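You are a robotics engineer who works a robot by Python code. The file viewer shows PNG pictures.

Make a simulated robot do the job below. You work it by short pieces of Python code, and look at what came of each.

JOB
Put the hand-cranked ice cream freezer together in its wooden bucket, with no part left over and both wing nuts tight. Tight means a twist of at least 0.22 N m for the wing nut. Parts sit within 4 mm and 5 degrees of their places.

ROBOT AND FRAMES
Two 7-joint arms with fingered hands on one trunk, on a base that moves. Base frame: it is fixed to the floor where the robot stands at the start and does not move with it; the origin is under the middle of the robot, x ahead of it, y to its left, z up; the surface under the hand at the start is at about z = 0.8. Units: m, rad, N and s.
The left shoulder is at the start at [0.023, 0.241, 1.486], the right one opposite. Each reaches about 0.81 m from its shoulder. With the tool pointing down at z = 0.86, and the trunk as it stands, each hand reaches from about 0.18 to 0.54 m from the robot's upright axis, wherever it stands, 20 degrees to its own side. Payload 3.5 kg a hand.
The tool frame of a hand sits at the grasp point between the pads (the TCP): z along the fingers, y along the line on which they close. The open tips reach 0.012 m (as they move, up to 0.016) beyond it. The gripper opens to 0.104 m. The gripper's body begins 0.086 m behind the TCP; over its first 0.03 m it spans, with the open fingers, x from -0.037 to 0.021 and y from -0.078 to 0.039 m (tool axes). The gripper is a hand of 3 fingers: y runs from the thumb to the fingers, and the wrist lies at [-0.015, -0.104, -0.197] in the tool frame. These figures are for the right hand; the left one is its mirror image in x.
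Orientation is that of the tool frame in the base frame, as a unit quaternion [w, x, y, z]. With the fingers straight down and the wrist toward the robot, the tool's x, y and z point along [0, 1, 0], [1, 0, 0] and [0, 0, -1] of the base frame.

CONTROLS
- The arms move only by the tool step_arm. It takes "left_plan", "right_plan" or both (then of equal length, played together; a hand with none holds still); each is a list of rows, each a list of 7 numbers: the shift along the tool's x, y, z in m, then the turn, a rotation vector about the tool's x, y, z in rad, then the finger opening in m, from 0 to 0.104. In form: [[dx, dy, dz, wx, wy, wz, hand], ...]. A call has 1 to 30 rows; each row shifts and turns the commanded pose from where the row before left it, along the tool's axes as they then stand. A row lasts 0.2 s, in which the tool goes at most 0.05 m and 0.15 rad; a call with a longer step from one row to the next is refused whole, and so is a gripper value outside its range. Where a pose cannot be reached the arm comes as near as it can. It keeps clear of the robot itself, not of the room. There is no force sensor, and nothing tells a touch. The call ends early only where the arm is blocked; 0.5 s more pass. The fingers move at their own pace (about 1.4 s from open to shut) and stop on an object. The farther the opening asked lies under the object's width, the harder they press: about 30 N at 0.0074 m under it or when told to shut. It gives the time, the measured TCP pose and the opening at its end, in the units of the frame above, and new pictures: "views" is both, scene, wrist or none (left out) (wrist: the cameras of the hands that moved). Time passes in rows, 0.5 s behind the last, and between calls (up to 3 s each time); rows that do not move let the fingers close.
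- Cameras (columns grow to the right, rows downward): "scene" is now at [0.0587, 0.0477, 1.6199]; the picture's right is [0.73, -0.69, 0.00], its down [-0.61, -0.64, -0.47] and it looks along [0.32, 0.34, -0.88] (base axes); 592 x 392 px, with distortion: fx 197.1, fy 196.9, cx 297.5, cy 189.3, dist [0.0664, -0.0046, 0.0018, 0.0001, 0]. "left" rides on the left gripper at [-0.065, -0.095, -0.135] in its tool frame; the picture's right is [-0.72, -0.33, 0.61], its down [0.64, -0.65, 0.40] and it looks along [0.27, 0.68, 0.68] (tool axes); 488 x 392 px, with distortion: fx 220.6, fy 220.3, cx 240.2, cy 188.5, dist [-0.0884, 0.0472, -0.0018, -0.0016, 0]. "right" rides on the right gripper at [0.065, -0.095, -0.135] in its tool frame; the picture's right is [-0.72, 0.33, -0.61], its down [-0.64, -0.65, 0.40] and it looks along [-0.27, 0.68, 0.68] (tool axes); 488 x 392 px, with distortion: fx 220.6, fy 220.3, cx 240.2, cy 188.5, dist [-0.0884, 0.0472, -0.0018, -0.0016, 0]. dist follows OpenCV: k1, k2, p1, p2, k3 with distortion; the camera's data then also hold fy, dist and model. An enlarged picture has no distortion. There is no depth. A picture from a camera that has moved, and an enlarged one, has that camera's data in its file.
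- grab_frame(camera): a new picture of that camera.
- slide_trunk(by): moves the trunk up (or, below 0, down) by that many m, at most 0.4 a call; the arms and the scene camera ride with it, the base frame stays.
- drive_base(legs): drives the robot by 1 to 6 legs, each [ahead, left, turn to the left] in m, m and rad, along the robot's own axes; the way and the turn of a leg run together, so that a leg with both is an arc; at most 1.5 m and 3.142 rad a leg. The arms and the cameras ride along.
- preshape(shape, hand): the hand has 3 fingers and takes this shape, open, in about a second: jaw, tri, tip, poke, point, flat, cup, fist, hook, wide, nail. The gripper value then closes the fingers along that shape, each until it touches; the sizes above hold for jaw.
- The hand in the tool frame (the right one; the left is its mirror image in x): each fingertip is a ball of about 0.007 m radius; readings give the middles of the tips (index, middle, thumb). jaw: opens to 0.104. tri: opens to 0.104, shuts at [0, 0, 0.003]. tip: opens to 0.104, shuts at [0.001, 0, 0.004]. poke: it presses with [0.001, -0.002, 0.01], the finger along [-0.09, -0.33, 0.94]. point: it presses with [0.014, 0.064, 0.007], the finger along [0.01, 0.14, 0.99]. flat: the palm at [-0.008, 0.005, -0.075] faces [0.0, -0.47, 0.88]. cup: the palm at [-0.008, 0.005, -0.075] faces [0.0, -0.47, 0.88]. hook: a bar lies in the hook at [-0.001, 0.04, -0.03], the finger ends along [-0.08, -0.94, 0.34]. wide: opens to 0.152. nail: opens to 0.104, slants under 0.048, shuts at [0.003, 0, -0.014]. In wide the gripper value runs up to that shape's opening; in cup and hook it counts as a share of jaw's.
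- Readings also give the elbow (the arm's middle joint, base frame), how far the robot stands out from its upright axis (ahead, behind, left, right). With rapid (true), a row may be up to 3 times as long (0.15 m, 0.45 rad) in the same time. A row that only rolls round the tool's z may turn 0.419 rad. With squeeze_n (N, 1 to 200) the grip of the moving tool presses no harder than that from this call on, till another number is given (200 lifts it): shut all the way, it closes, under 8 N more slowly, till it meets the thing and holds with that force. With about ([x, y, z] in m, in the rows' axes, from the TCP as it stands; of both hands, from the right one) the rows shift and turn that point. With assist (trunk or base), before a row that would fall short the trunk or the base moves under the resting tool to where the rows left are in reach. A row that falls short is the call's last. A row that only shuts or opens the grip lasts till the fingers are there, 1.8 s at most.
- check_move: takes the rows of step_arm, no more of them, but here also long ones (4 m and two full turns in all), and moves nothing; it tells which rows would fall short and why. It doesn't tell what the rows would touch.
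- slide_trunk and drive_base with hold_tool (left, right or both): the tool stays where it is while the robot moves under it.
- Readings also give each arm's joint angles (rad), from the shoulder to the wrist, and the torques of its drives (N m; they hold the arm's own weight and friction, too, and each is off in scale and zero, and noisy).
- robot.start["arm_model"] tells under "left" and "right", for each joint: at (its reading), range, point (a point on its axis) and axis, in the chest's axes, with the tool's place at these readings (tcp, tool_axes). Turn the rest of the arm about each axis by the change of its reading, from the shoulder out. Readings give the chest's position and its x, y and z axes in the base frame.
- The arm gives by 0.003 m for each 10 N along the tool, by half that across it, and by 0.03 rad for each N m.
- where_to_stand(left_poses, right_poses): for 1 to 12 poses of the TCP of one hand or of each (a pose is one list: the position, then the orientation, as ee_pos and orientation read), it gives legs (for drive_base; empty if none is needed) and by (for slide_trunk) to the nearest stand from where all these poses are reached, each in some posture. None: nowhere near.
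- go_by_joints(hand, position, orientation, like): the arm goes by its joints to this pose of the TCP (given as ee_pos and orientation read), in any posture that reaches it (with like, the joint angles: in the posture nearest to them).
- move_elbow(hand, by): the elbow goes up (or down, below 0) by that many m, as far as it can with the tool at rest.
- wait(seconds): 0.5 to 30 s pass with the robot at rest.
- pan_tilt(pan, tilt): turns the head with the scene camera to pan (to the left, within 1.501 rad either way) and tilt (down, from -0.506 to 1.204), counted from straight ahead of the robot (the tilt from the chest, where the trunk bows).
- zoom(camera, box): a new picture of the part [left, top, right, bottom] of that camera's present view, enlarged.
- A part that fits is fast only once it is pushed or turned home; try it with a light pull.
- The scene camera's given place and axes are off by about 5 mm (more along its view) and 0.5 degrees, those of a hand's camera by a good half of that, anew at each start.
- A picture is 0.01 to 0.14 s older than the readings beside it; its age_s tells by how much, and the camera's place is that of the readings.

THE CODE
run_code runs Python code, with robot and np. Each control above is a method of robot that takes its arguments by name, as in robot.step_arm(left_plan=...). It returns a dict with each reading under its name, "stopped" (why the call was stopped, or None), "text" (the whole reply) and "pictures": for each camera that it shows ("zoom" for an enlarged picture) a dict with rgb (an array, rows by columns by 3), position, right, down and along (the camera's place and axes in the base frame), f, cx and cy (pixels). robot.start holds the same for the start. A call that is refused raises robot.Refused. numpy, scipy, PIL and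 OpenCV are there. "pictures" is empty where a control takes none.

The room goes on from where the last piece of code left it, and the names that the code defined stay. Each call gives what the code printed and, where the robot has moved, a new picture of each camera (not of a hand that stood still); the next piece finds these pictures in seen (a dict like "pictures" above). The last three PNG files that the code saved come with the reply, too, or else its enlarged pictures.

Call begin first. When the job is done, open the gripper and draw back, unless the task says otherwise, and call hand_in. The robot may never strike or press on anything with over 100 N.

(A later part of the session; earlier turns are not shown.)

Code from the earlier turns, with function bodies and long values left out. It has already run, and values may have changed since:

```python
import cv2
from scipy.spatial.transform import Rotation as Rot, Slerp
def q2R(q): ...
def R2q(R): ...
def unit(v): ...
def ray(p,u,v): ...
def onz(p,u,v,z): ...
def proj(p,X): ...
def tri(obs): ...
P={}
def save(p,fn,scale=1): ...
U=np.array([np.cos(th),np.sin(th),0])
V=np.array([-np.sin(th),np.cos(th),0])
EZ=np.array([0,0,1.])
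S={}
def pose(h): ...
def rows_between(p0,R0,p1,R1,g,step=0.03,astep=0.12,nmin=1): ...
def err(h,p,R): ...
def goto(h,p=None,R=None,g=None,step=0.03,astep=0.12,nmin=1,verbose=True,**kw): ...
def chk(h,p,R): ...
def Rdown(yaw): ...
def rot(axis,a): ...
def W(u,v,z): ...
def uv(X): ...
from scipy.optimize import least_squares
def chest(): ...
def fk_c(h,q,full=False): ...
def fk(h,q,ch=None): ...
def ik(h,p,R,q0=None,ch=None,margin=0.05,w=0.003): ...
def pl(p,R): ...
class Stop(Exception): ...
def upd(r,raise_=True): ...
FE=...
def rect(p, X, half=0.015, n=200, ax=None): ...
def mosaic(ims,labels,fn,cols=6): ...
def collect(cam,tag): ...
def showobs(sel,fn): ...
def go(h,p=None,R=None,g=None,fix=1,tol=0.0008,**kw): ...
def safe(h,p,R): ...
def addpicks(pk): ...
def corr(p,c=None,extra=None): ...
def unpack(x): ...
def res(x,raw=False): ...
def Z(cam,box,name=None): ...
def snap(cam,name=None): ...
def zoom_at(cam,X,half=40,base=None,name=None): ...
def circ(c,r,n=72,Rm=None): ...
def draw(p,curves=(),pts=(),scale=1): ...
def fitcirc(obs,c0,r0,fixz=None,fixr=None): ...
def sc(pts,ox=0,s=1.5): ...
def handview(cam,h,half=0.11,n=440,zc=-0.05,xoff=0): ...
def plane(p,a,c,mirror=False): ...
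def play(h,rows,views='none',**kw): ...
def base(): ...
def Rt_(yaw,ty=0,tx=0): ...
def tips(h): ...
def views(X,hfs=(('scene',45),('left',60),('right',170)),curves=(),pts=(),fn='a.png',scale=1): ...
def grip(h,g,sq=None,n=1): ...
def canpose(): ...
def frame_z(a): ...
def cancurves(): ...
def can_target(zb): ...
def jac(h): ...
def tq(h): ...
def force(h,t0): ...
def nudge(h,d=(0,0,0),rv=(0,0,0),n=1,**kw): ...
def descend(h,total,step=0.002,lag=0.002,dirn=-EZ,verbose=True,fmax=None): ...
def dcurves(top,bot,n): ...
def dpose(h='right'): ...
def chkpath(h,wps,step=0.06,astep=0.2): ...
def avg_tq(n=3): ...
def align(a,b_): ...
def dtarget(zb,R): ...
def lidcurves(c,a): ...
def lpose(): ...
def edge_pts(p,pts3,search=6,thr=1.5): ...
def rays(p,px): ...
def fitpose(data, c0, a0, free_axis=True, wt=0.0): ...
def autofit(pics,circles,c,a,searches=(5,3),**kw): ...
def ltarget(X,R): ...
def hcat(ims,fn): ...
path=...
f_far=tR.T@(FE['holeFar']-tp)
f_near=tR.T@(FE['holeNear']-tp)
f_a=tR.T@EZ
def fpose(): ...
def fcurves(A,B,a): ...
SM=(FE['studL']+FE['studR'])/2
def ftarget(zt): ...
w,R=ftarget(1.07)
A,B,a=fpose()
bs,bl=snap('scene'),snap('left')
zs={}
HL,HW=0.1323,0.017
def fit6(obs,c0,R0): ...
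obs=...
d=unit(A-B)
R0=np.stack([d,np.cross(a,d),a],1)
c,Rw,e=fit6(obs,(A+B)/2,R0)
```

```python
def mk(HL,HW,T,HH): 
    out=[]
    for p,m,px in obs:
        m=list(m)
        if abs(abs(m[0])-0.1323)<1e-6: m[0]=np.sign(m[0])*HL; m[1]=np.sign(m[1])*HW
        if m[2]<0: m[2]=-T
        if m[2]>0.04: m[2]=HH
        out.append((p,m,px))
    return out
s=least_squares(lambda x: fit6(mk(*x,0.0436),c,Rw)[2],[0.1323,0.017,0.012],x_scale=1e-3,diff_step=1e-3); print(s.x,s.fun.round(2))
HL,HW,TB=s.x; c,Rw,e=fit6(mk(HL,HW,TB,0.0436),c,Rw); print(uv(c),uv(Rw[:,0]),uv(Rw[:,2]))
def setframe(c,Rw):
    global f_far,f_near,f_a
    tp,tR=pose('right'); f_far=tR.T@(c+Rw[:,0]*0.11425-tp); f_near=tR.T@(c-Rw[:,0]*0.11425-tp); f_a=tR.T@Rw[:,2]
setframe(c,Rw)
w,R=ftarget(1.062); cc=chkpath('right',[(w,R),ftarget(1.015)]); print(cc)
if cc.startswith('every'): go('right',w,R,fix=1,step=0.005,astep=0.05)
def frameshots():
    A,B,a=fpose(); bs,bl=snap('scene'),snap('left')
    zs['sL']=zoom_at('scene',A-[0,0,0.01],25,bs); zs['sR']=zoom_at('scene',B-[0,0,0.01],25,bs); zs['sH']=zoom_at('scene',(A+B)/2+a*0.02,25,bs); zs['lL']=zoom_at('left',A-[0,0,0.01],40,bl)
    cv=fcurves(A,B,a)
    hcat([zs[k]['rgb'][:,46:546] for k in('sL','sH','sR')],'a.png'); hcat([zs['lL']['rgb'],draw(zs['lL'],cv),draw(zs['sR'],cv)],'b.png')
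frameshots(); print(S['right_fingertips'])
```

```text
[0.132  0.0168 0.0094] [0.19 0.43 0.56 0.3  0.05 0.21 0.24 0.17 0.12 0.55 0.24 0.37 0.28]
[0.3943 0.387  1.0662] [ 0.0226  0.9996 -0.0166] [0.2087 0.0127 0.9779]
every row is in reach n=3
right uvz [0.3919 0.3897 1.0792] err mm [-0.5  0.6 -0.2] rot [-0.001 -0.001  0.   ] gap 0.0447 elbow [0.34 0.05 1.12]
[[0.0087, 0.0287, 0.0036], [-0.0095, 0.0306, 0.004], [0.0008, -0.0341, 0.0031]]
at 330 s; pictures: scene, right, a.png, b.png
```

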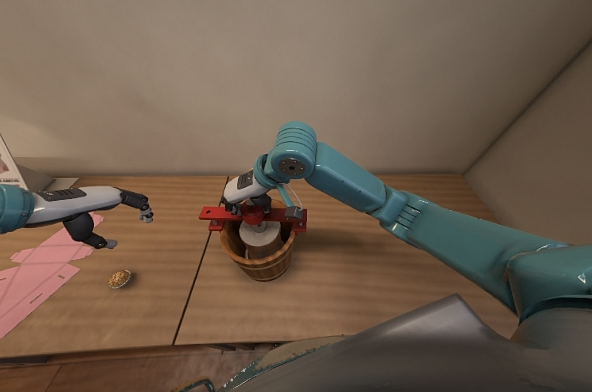

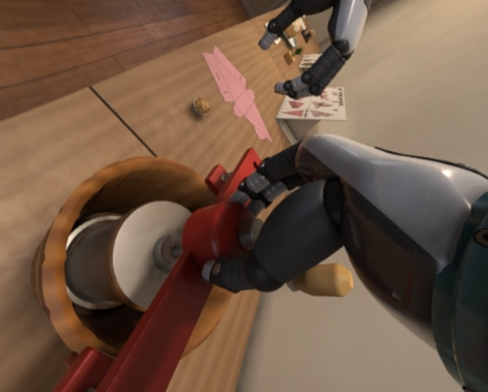

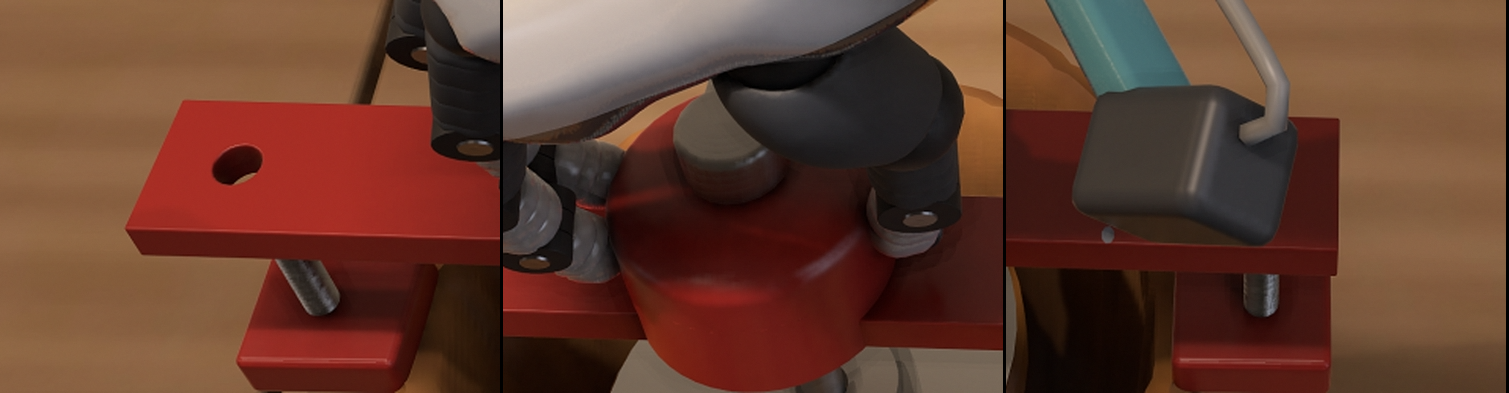

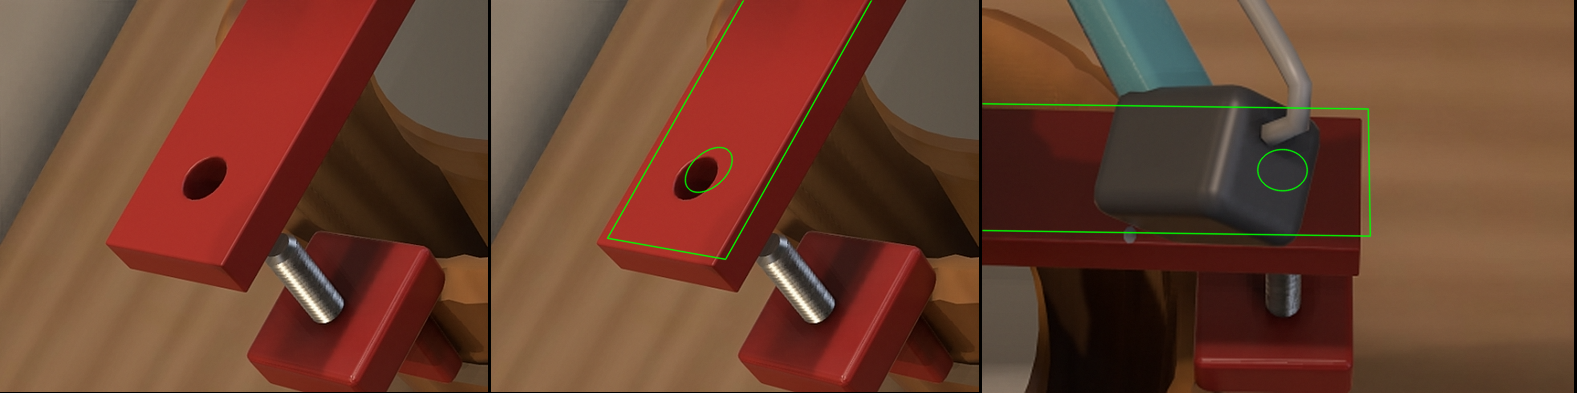

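```python
def anchor(p,refs):
    # turn the camera a little so that known points fall on their pixels; refs: (picture, X, px) sharing p's camera pose
    w=np.mean([np.cross(ray(q,*px)[1],unit(np.array(X)-q['position'])) for q,X,px in refs],0); Rr=Rot.from_rotvec(w).as_matrix()
    q=dict(p); q['right'],q['down'],q['along']=Rr@p['right'],Rr@p['down'],Rr@p['along']; q['w']=w; return q
SB={k:np.array([FE[k][0],FE[k][1],1.0065]) for k in('studL','studR')}
refs=[(zs['sL'],SB['studL'],(367.5,304)),(zs['sR'],SB['studR'],(301.5,306))]
sL,sR=anchor(zs['sL'],refs),anchor(zs['sR'],refs); lL=anchor(zs['lL'],[(zs['lL'],FE['studL'],(281,244))]); print(sL['w'],lL['w'])
ob=[(sL,(0.11425,0,0),(283.5,164.5)),(sL,(HL,-HW,0),(229,100.5)),(sL,(HL,HW,0),(173.5,230)),(sL,(HL,HW,-TB),(185.5,255)),
(sR,(-HL,-HW,0),(379,119)),(sR,(-HL,HW,0),(378,252)),(sR,(-HL,HW,-TB),(376,275)),
(lL,(0.11425,0,0),(205,178)),(lL,(HL,-HW,0),(106.5,243)),(lL,(HL,HW,0),(222,264)),(lL,(HL,HW,-TB),(246,292)),(lL,(HL,-HW,-TB),(133,268))]
A,B,a=fpose(); d=unit(A-B)
c,Rw,e=fit6(ob,(A+B)/2,np.stack([d,np.cross(a,d),a],1)); print(uv(c),uv((A+B)/2),uv(Rw[:,0]),uv(Rw[:,2]),e.round(2))
print('under-holes minus studs',uv(c+Rw@[0.11425,0,-TB]-FE['studL'])*1000,uv(c+Rw@[-0.11425,0,-TB]-FE['studR'])*1000)
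```

```text
[ 0.     -0.0002  0.    ] [0.0013 0.0019 0.0008]
[0.3963 0.3889 1.0598] [0.3957 0.3874 1.0618] [ 0.0402  0.9992 -0.0038] [0.0317 0.0037 0.9995] [0.06 0.29 0.7  0.61 0.41 0.55 0.32 0.44 0.3  0.49 0.57 0.21]
under-holes minus studs [ 2.0984  2.0462 16.9525] [-2.3796  2.1391 18.115 ]
at 330 s; pictures: none, as the robot has not moved
```

```python
def correct_frame(c,Rw,zt,n=3):
    D=unit((FE['studL']-FE['studR'])*[1,1,0]); Mw=np.stack([D,np.cross(EZ,D),EZ],1); dR=Mw@Rw.T
    SM=(FE['studL']+FE['studR'])/2; tp,tR=pose('right')
    newp=np.array([SM[0],SM[1],zt])+dR@(tp-c)
    nudge('right',newp-tp,Rot.from_matrix(dR).as_rotvec(),n=n)
setframe(c,Rw); correct_frame(c,Rw,1.0465); upd(robot.wait(seconds=0.5))
frameshots(); print(S['right_fingertips'])
```

```text
[[0.0087, 0.0287, 0.0036], [-0.0095, 0.0306, 0.004], [-0.0009, -0.0341, 0.0036]]
at 332 s; pictures: scene, right, a.png, b.png
```

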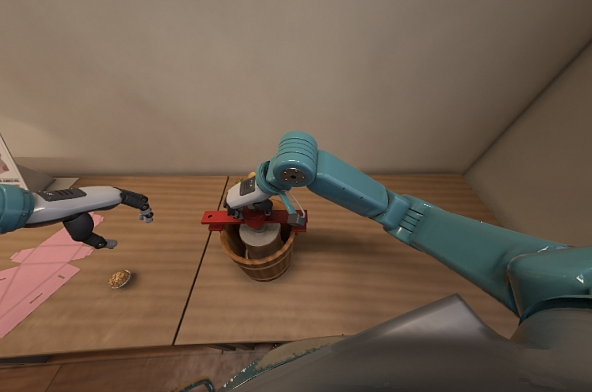

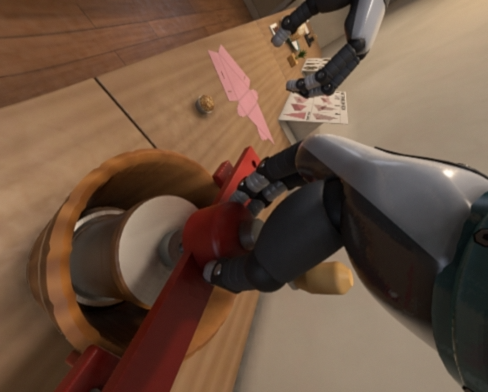

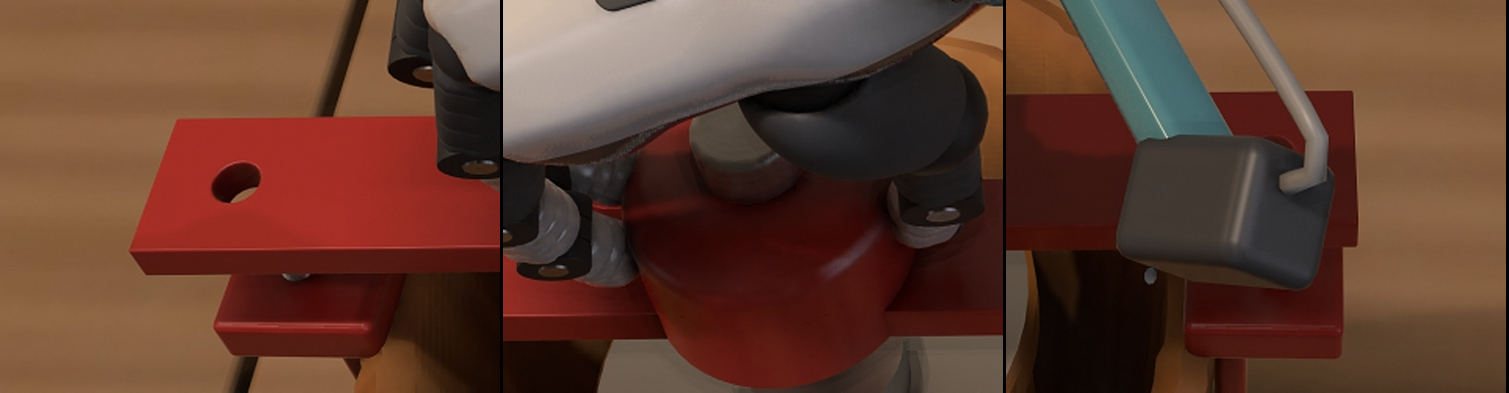

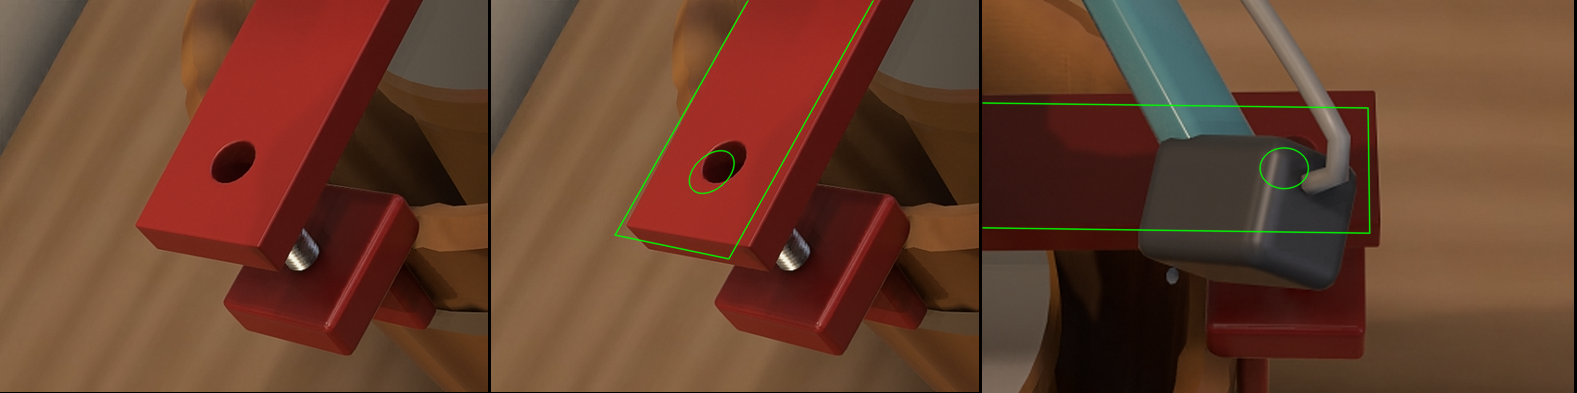

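```python
EAR={'sL':onz(sL,283,363,1.005),'sR':onz(sR,371,362,1.005),'lL':onz(lL,247,356,1.005)}; print({k:uv(v) for k,v in EAR.items()})
refs=[(zs['sL'],EAR['sL'],(260,326)),(zs['sR'],EAR['sR'],(382,326))]
sL2,sR2=anchor(zs['sL'],refs),anchor(zs['sR'],refs); lL2=anchor(zs['lL'],[(zs['lL'],EAR['lL'],(223,301))]); print(sL2['w'],lL2['w'])
ob=[(sL2,(0.11425,0,0),(282,182.5)),(sL2,(HL,-HW,0),(224.5,120)),(sL2,(HL,HW,0),(176.5,250)),(sL2,(HL,HW,-TB),(192,275)),
(sR2,(-HL,-HW,0),(393,91)),(sR2,(-HL,HW,-TB),(397.5,246)),
(lL2,(0.11425,0,0),(233.5,162)),(lL2,(HL,-HW,0),(135.5,226)),(lL2,(HL,HW,0),(258,247)),(lL2,(HL,HW,-TB),(280,271)),(lL2,(HL,-HW,-TB),(158,249))]
A,B,a=fpose(); d=unit(A-B)
c,Rw,e=fit6(ob,(A+B)/2,np.stack([d,np.cross(a,d),a],1)); print(uv(c),uv((A+B)/2),uv(Rw[:,0]),uv(Rw[:,2]),e.round(2))
print('under-holes minus studs',uv(c+Rw@[0.11425,0,-TB]-FE['studL'])*1000,uv(c+Rw@[-0.11425,0,-TB]-FE['studR'])*1000)
```

```text
{'sL': array([0.3845, 0.5169, 1.005 ]), 'sR': array([0.38  , 0.2569, 1.005 ]), 'lL': array([0.416 , 0.5159, 1.005 ])}
[-0.0002  0.0002  0.0001] [0.0023 0.0035 0.0016]
[0.396  0.3876 1.0478] [0.3973 0.3893 1.0462] [ 0.0066  0.9997 -0.023 ] [0.007  0.0242 0.9997] [0.24 0.42 0.24 0.52 0.6  0.78 0.29 0.46 0.34 0.26 0.58]
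under-holes minus studs [-1.8176  0.618   2.7984] [1.3905 0.5899 8.3548]
at 332 s; pictures: none, as the robot has not moved
```

```python
setframe(c,Rw)
D=unit((FE['studL']-FE['studR'])*[1,1,0]); Mw=np.stack([D,np.cross(EZ,D),EZ],1); rv=Rot.from_matrix(Mw@Rw.T).as_rotvec(); print(uv(rv))
dR=Rot.from_rotvec(rv*0.7).as_matrix(); tp,tR=pose('right')
nudge('right',np.array([SM[0],SM[1],1.047])+dR@(tp-c)-tp,rv*0.7,n=2)
hit=descend('right',0.018,0.002,0.003,fmax=3.5)
frameshots(); print(uv(sum(fpose()[:2])/2),S['right_fingertips'])
```

```text
[ 0.0235 -0.0072 -0.014 ]
cmd 2.0 lag -0.8 [0.3924 0.3859 1.0626] rot [0. 0. 0.] F [ 0.9  0.9 -1.4] gap 0.0448
cmd 4.0 lag 0.2 [0.3903 0.3868 1.0616] rot [0. 0. 0.] F [ 0.9  0.9 -1.4] gap 0.0448
cmd 6.0 lag 0.6 [0.3922 0.3885 1.06  ] rot [ 0.002  0.    -0.002] F [ 0.8  0.8 -1.5] gap 0.0449
cmd 8.0 lag 0.1 [0.3905 0.3873 1.0575] rot [ 0.002  0.    -0.002] F [ 0.5  0.1 -0.3] gap 0.0449
cmd 10.0 lag -0.7 [0.3915 0.3861 1.0547] rot [0. 0. 0.] F [ 1.1  0.7 -1. ] gap 0.0449
cmd 12.0 lag -0.1 [0.3907 0.3882 1.0533] rot [0. 0. 0.] F [ 0.7  0.8 -0.8] gap 0.0449
cmd 14.0 lag 0.1 [0.3907 0.3877 1.0515] rot [0. 0. 0.] F [ 1.   0.  -0.4] gap 0.0449
cmd 16.0 lag -1.0 [0.3915 0.3868 1.0484] rot [0. 0. 0.] F [ 1.1  1.2 -1.5] gap 0.0449
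cmd 18.0 lag 0.8 [0.3922 0.3883 1.0482] rot [ 0.002  0.    -0.002] F [0.7 0.  0.1] gap 0.0449
[0.396  0.3862 1.0305] [[0.0087, 0.0287, 0.0036], [-0.0095, 0.0306, 0.004], [-0.0002, -0.0347, 0.0033]]
at 338 s; pictures: scene, right, a.png, b.png
```

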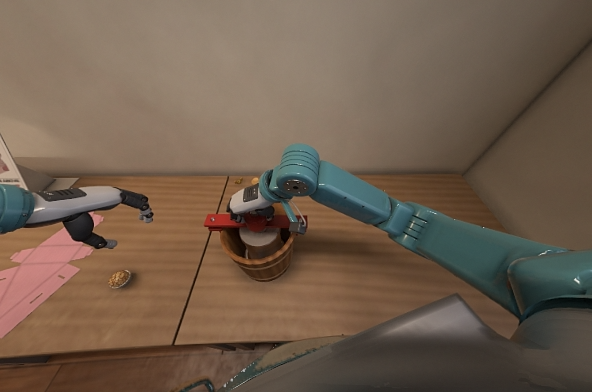

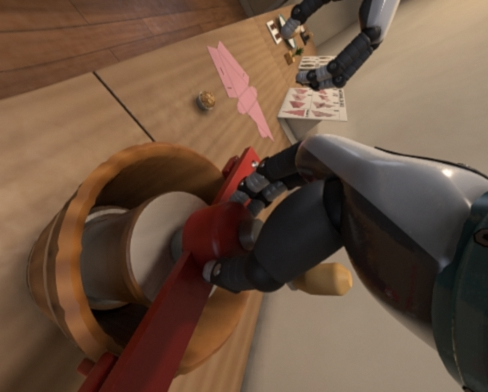

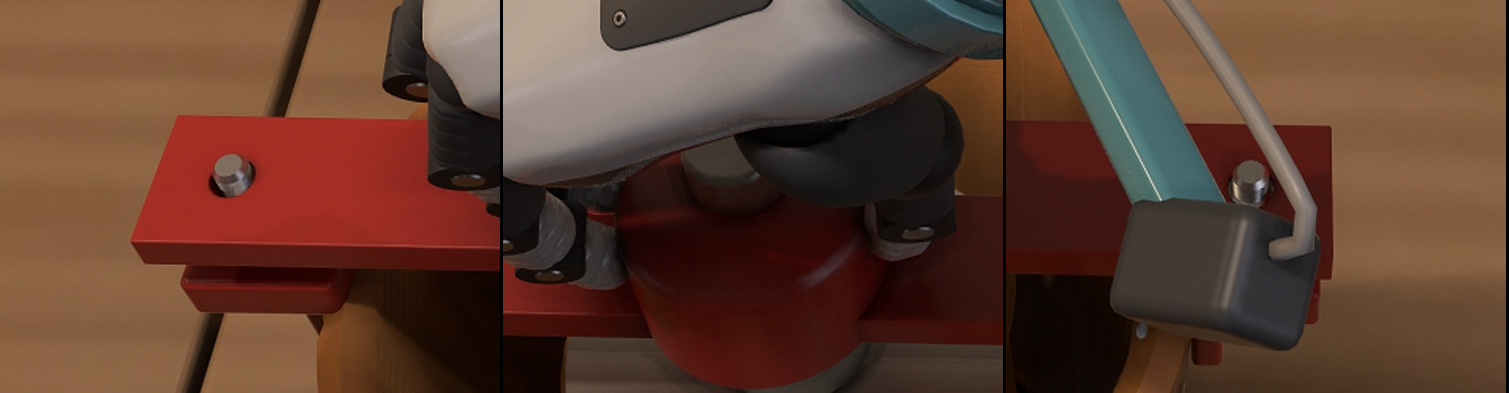

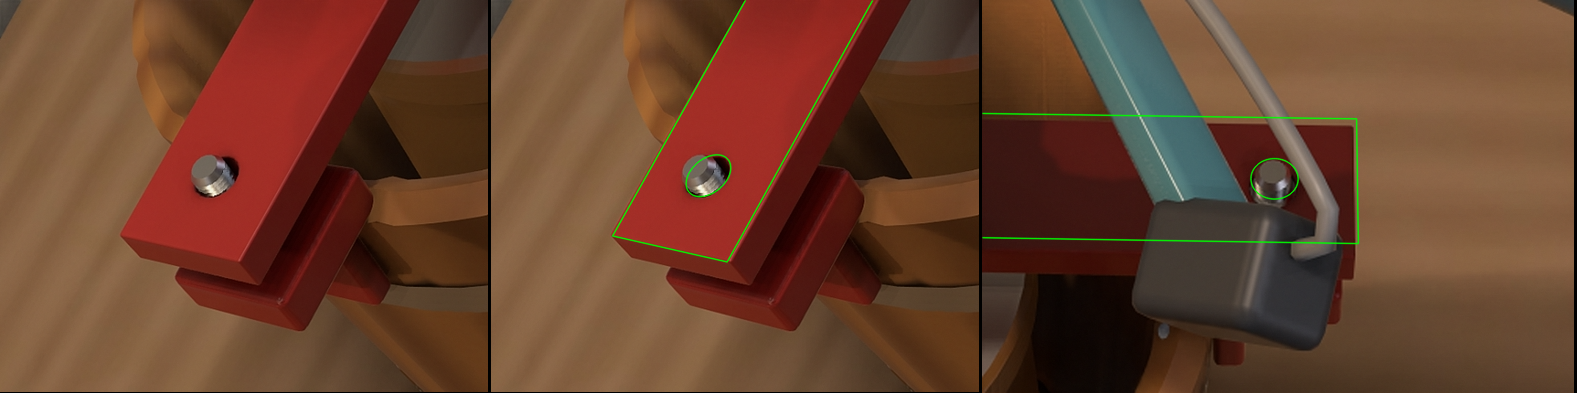

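```python
hit=descend('right',0.022,0.002,0.0035,fmax=8)
frameshots(); print(uv(sum(fpose()[:2])/2),S['right_fingertips'])
```

```text
cmd 2.0 lag -0.6 [0.3912 0.3872 1.0456] rot [0. 0. 0.] F [-0.  -0.2 -0.2] gap 0.0449
cmd 4.0 lag -2.3 [0.3908 0.387  1.0419] rot [-0.002 -0.     0.002] F [ 0.9 -0.1 -0.5] gap 0.0449
cmd 6.0 lag -1.4 [0.3899 0.3869 1.0408] rot [-0.002 -0.     0.002] F [ 0.1 -0.3  0.4] gap 0.0449
cmd 8.0 lag -2.8 [0.3914 0.3868 1.0374] rot [-0.002 -0.     0.002] F [ 1.1  1.8 -2.9] gap 0.0449
cmd 10.0 lag -1.2 [0.3911 0.387  1.037 ] rot [-0.002 -0.     0.002] F [ 0.1  0.4 -0.9] gap 0.0449
cmd 12.0 lag 0.5 [0.3906 0.3871 1.0367] rot [-0.002 -0.     0.002] F [ 1.3  1.3 -1.3] gap 0.0449
cmd 14.0 lag 2.3 [0.3907 0.3874 1.0365] rot [0. 0. 0.] F [-0.4 -1.4  4. ] gap 0.0449
cmd 16.0 lag 4.1 [0.3907 0.3875 1.0363] rot [-0.002 -0.002  0.002] F [-0.9 -2.   6.6] gap 0.045
[0.3945 0.3853 1.0186] [[0.0087, 0.0287, 0.0036], [-0.0095, 0.0306, 0.004], [-0.0002, -0.0347, 0.0033]]
at 342 s; pictures: scene, right, a.png, b.png
```

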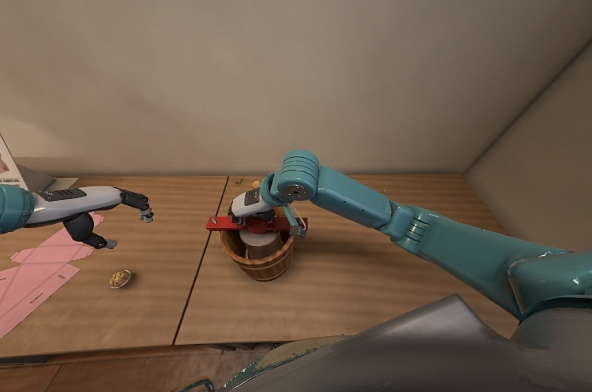

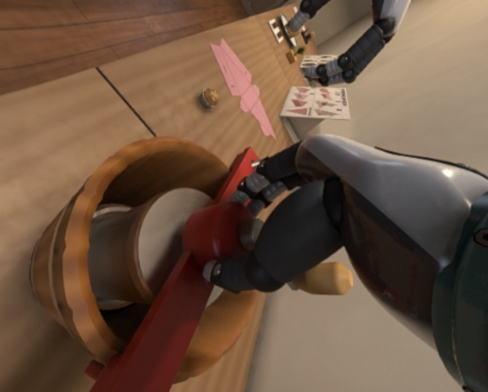

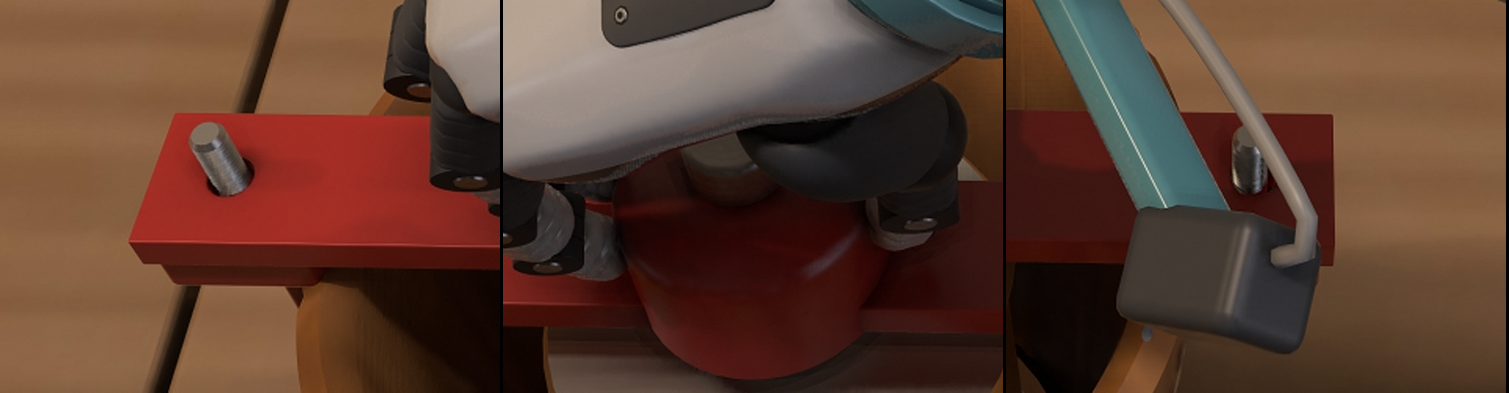

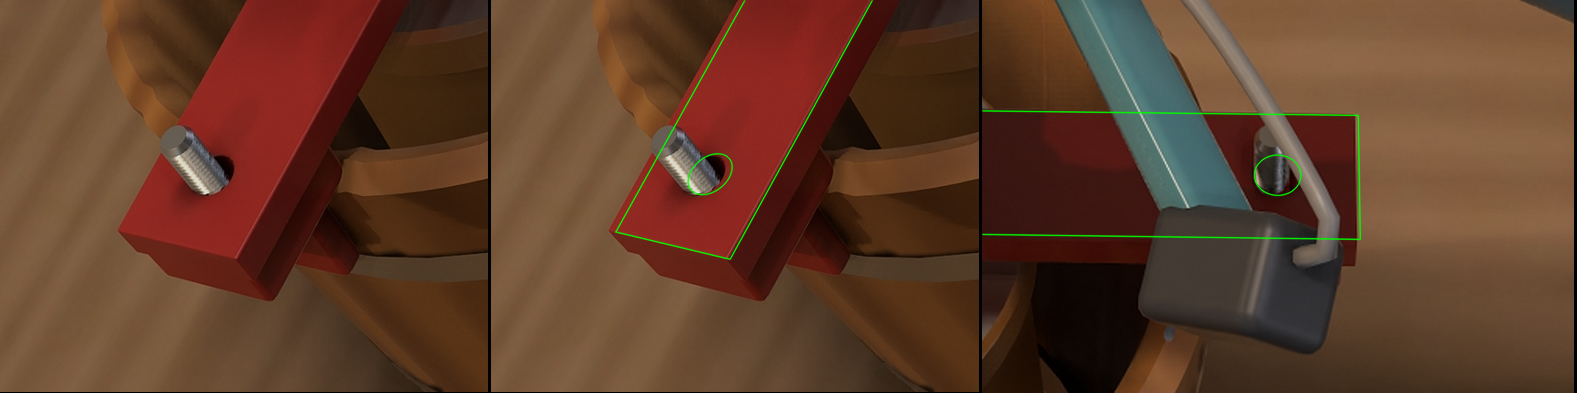

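```python
nudge('right',EZ*0.002)
grip('right',0.078,sq=200)
nudge('right',EZ*0.09,n=9)
w=W(0.40,0.12,1.14); c=chkpath('right',[(w,Rt_(1.1)),(W(0.40,0.10,1.03),Rt_(1.1))]); print(c)
if c.startswith('every'): go('right',w,Rt_(1.1),fix=0); go('right',W(0.40,0.10,1.03),Rt_(1.1),fix=0)
upd(robot.wait(seconds=0.5))
views(SM,(('scene',70),('left',130),('right',120)))
bs=snap('scene')
zs['sL']=zoom_at('scene',FE['studL']-[0,0,0.015],25,bs); zs['sR']=zoom_at('scene',FE['studR']-[0,0,0.015],25,bs)
zs['lL']=zoom_at('left',FE['studL']-[0,0,0.015],40); zs['rR']=zoom_at('right',FE['studR']-[0,0,0.015],50)
hcat([zs['sL']['rgb'][:,146:446],zs['sR']['rgb'][:,146:446],zs['lL']['rgb'],zs['rR']['rgb']],'b.png')
```

```text
right gap 0.0807 [[0.0093, 0.0452, 0.0053], [-0.0085, 0.0461, 0.0043], [-0.001, -0.0475, 0.0031]] [0.391  0.3864 1.0335]
every row is in reach n=7
right uvz [0.4018 0.121  1.1398] err mm [ 1.8  1.  -0.2] rot [0.006 0.003 0.004] gap 0.0808 elbow [ 0.25 -0.16  1.15]
right uvz [0.3982 0.0989 1.0276] err mm [-1.8 -1.1 -2.4] rot [-0.006  0.     0.004] gap 0.0808 elbow [ 0.17 -0.15  1.11]
at 350 s; pictures: scene, right, a.png, b.png
```

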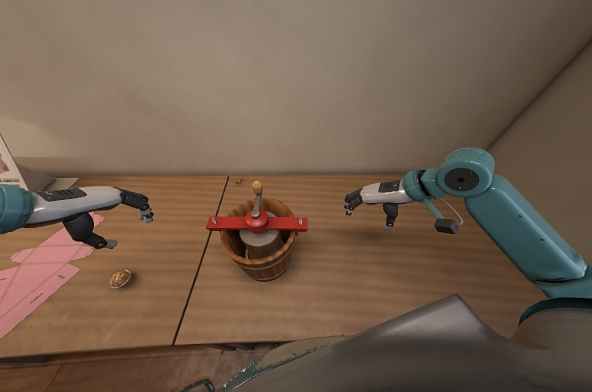

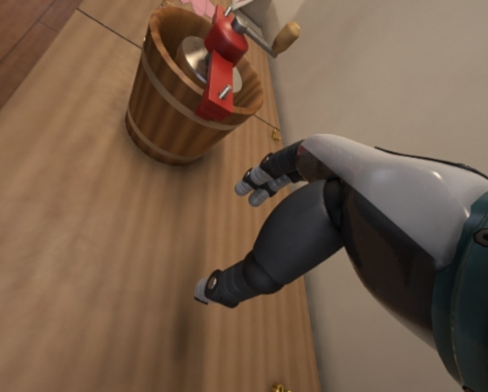

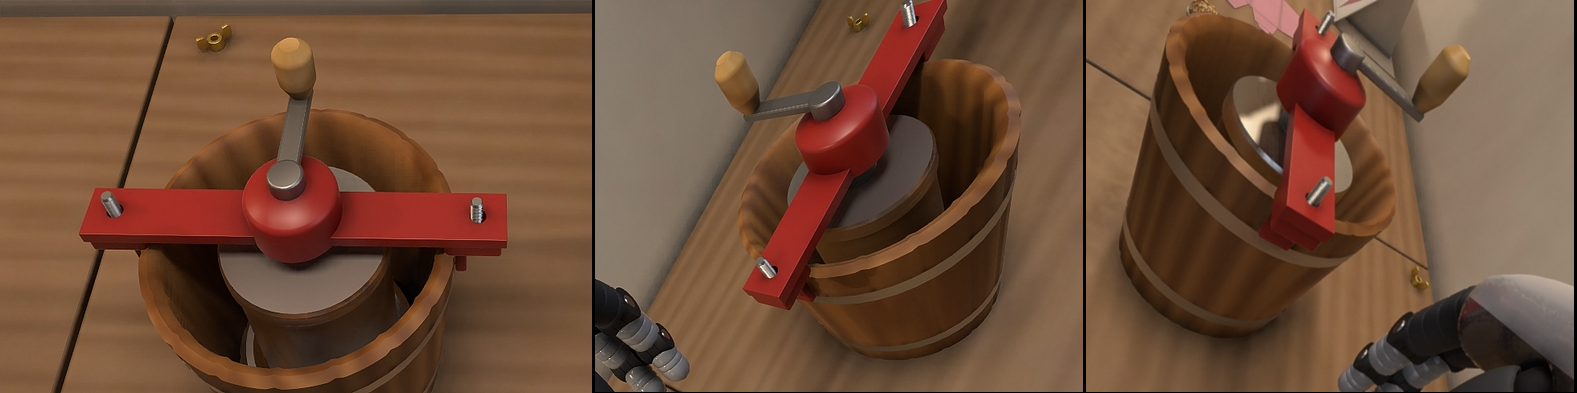

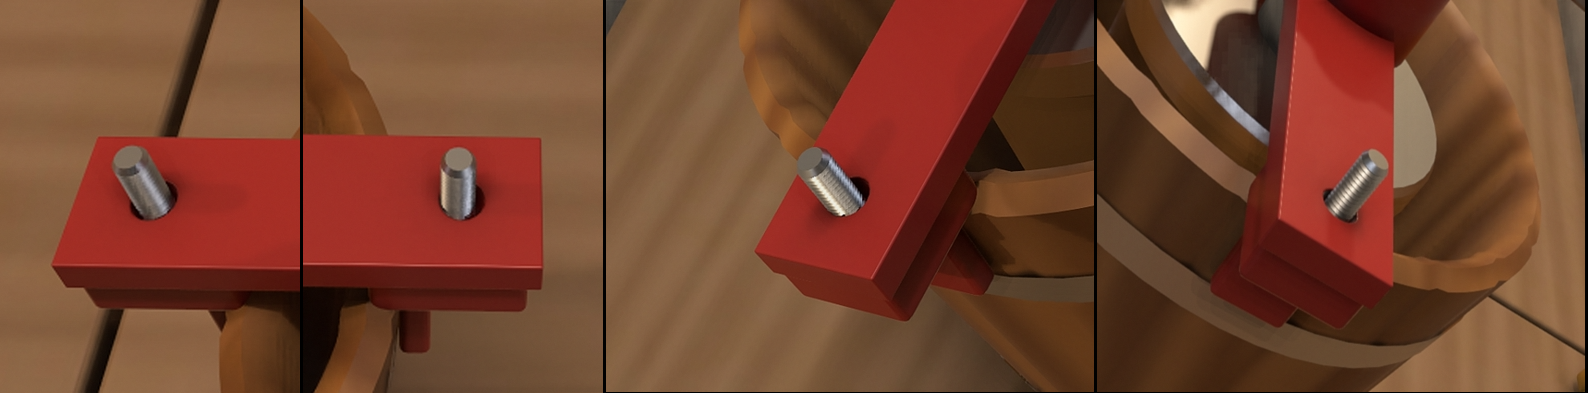

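```python
NR=FE['nutR'].copy()
ims=[]
for i,(w,R) in enumerate([(W(0.58,-0.13,0.87),Rt_(0.6)),(W(0.64,-0.16,0.86),Rt_(1.3))]):
    c=chkpath('right',[(w,R)]); print(c)
    if c.startswith('every'):
        go('right',w,R,fix=0); upd(robot.wait(seconds=0.5)); ims.append(zoom_at('right',NR,40,name='n%d'%i)['rgb'])
ims.append(zoom_at('scene',NR,20,name='ns')['rgb'])
hcat(ims,'a.png')
```

```text
every row is in reach n=6
right uvz [ 0.5808 -0.1309  0.8703] err mm [ 0.8 -0.9  0.3] rot [0.003 0.001 0.001] gap 0.0808 elbow [ 0.24 -0.13  1.11]
right hand would fall short: row 2, 3, 4 (row 2: the arm is stretched; short by 0.007 m and 0.052 rad; the last pose is in reach with the trunk moved by -0.2 m) n=4
at 353 s; pictures: scene, right, a.png
```

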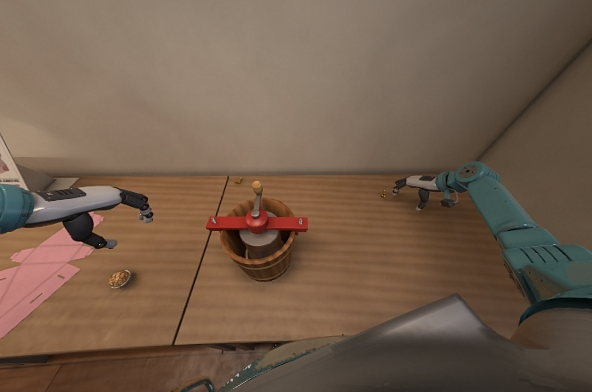

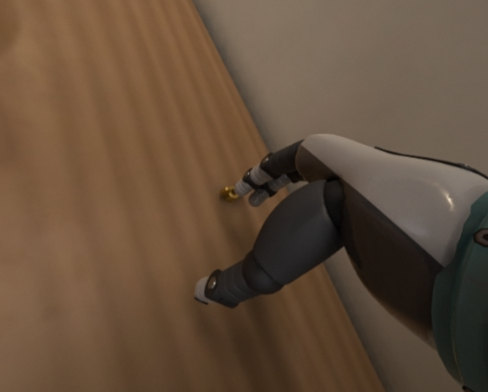

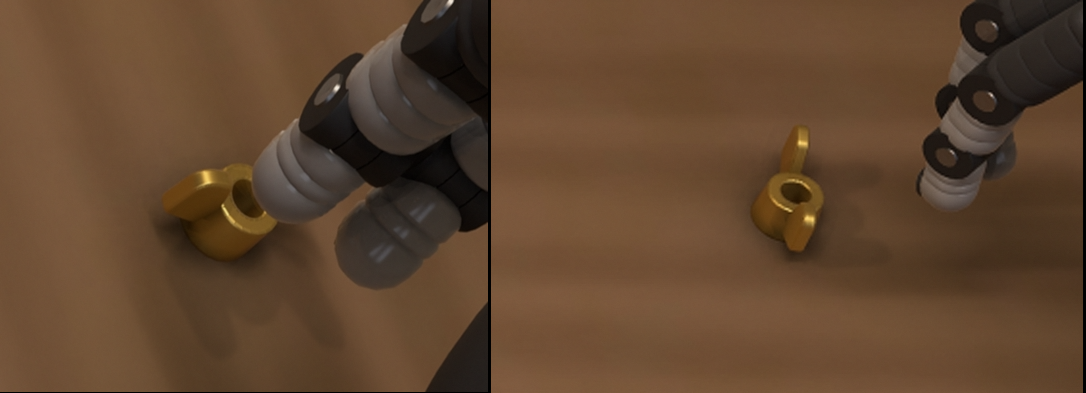

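```python
ims=[]
for i,(w,R) in enumerate([(W(0.62,-0.15,0.86),Rt_(0.55)),(W(0.66,-0.01,0.86),Rt_(0.0))]):
    c=chkpath('right',[(w,R)]); print(c)
    if c.startswith('every'):
        go('right',w,R,fix=0); upd(robot.wait(seconds=0.5)); ims.append(zoom_at('right',NR,40,name='n%d'%i)['rgb'])
ims.append(zoom_at('scene',NR,20,name='ns')['rgb'])
hcat(ims,'a.png')
```

```text
every row is in reach n=1
right uvz [ 0.6202 -0.1485  0.861 ] err mm [0.2 1.5 1. ] rot [ 0.006 -0.    -0.001] gap 0.0808 elbow [ 0.29 -0.11  1.14]
every row is in reach n=3
right uvz [ 0.6597 -0.0111  0.8594] err mm [-0.3 -1.1 -0.6] rot [-0.001 -0.002 -0.001] gap 0.0808 elbow [ 0.28 -0.04  1.09]
at 357 s; pictures: scene, right, a.png
```

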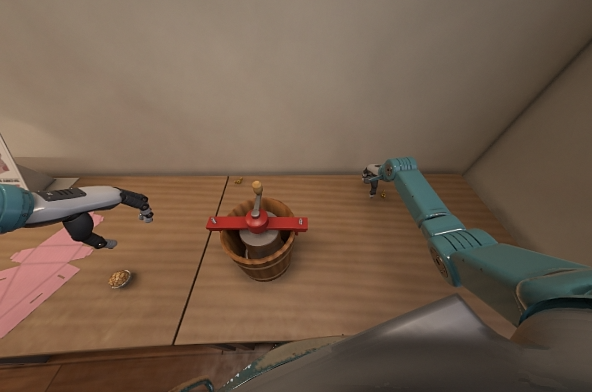

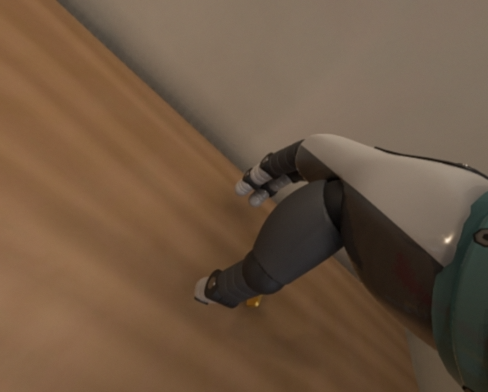

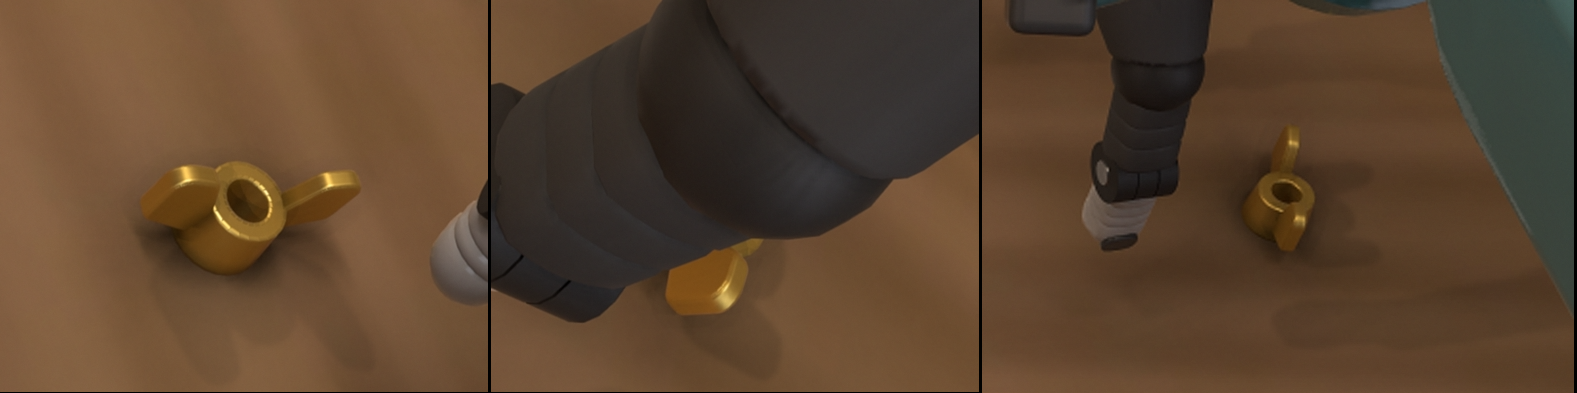

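```python
n0,ns=P['n0'],P['ns']
H,e=tri([(n0,249,200),(ns,304,191)]); print('hub',uv(H),e)
Wf,e=tri([(n0,342,179),(ns,310,132)]); print('far',uv(Wf),e)
Wn,e=tri([(n0,184,176),(ns,317,218)]); print('near',uv(Wn),e)
wd=unit((Wf-Wn)*[1,1,0]); print(np.arctan2(wd@V,wd@U))
def grid(im,half,n,stepm=0.005):
    im=im.copy()
    for k in np.arange(-10,11)*stepm:
        q=int(round((k/half*0.5+0.5)*n))
        if 0<=q<n:
            col=(0,255,0) if abs(k)<1e-9 else (0,110,110); cv2.line(im,(q,0),(q,n),col,1); cv2.line(im,(0,q),(n,q),col,1)
    return im
hcat([grid(rect(n0,H,0.03,480,ax=(wd,-EZ)),0.03,480),grid(rect(n0,H,0.03,480),0.03,480),grid(rect(n0,[H[0],H[1],0.8],0.03,480),0.03,480)],'a.png')
```

```text
hub [ 0.6582 -0.0857  0.8138] [0.0004, 0.0004]
far [ 0.6732 -0.0888  0.8227] [0.0006, 0.0006]
near [ 0.6407 -0.0818  0.8225] [0.0005, 0.0005]
-0.21313091268641066
at 357 s; pictures: a.png
```

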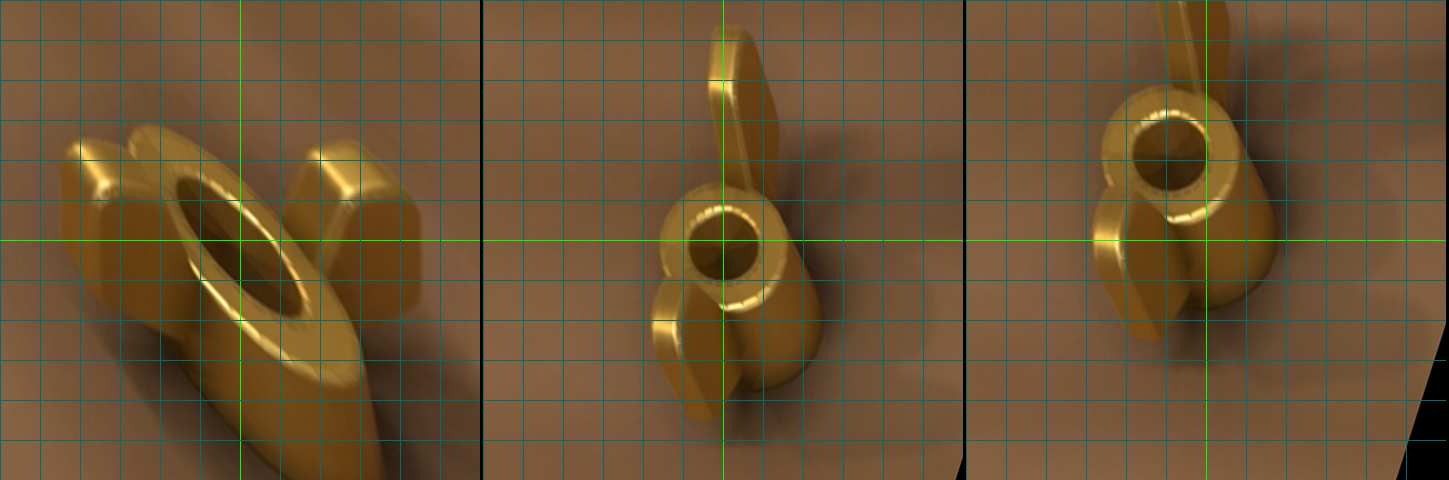

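```python
NR=W(0.658,-0.0854,0.814); nyaw=-0.213
go('right',W(0.58,-0.03,0.92),Rt_(0.4),fix=0)
def drive_uv(du,dv,dth=0,**kw):
    hd=base()[2]; a=du*np.cos(hd)+dv*np.sin(hd); l=-du*np.sin(hd)+dv*np.cos(hd)
    legs=[[float(a),float(l),0.0]] if abs(du)+abs(dv)>0 else []
    if dth: legs.append([0.0,0.0,float(dth)])
    r=upd(robot.drive_base(legs=legs,**kw)); print(base(),uv(pose('left')[0]),uv(pose('right')[0]))
drive_uv(0.0,-0.12,hold_tool='both')
r=upd(robot.slide_trunk(by=-0.10,hold_tool='both')); print(uv(S['chest position']),uv(pose('left')[0]),uv(pose('right')[0]),S['left_joint angles'],S['right_joint angles'])
for dy in (0,-0.1,-0.2):
    R=Rt_(nyaw+np.pi/2+dy); print(dy,chkpath('right',[(NR+[0,0,0.04],R),(NR-[0,0,0.003],R)]),ik('right',NR,R))
```

```text
right uvz [ 0.5771 -0.0321  0.9211] err mm [-2.9 -2.1  1.1] rot [0.002 0.004 0.001] gap 0.0808 elbow [ 0.21 -0.12  1.09]
[0.0007 0.1481 0.325 ] [0.329  0.6245 1.1008] [ 0.5767 -0.0303  0.9218]
[0.0374 0.1618 1.2266] [0.3301 0.6233 1.1018] [ 0.5767 -0.0314  0.9217] [1.618, 1.356, -1.25, 1.826, 1.843, -1.216, -0.356] [0.332, 0.588, 0.059, 1.965, 0.606, -1.504, 0.108]
0 every row is in reach n=6 (array([ 0.9392,  0.5258,  0.0748,  0.5404,  0.9391, -1.449 , -1.5973]), np.float64(0.0004557654525629597), np.float64(0.002453544811790333))
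-0.1 every row is in reach n=6 (array([ 0.8442,  0.5345,  0.0746,  0.6945,  0.9748, -1.4189, -1.4474]), np.float64(0.0002870776747182431), np.float64(0.0015481924228597259))
-0.2 every row is in reach n=5 (array([ 0.7686,  0.5414,  0.0766,  0.8146,  0.9883, -1.3773, -1.3089]), np.float64(0.0002133079871728845), np.float64(0.001156916062787248))
at 363 s; pictures: scene, right
```

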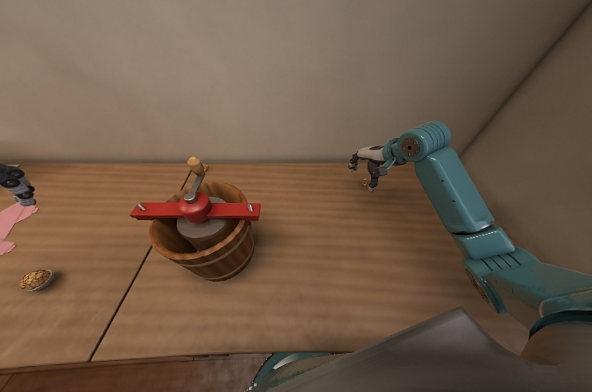

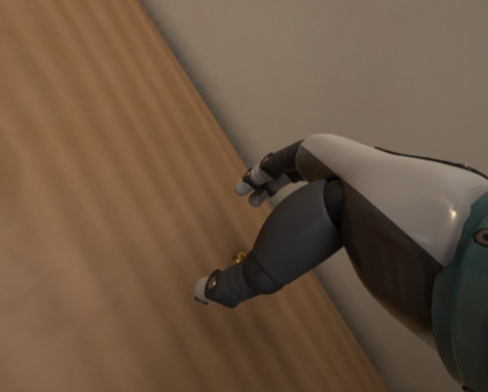

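```python
Rn=Rt_(nyaw+np.pi/2-0.04); gp=np.array([NR[0],NR[1],0.812])-Rn[:,1]*0.0013
go('right',gp+[0,0,0.05],Rn,g=0.032,fix=0,step=0.02)
go('right',gp+[0,0,0.027],Rn,fix=2,step=0.01)
def nutcurves(c,a,w):
    # c: hub top centre, a: axis, w: wing direction
    Rm=frame_z(a); pr=[(0.008,0),(0.015,0.009),(0.0205,0.007),(0.021,-0.004),(0.0085,-0.010)]
    return [circ(c,0.0043,Rm=Rm),circ(c,0.008,Rm=Rm),circ(c-a*0.0137,0.0087,Rm=Rm)]+[np.array([c+s*w*x+a*z for x,z in pr]) for s in(1,-1)]
def wdir(yaw): return U*np.cos(yaw)+V*np.sin(yaw)
T=tips('right')
views(NR,(('scene',25),('right',50)),curves=nutcurves(NR,EZ,wdir(nyaw))+[circ([t[0],t[1],0.808],0.0065) for t in T],pts=T,scale=1.4)
```

```text
right uvz [ 0.6563 -0.0859  0.8619] err mm [-1.4  0.7 -0.1] rot [ 0.004  0.002 -0.   ] gap 0.032 elbow [ 0.37 -0.17  1.07]
right uvz [ 0.6589 -0.0862  0.8411] err mm [1.3 0.5 2.1] rot [ 0.002  0.002 -0.   ] gap 0.032 elbow [ 0.37 -0.16  1.07]
at 367 s; pictures: scene, right, a.png
```

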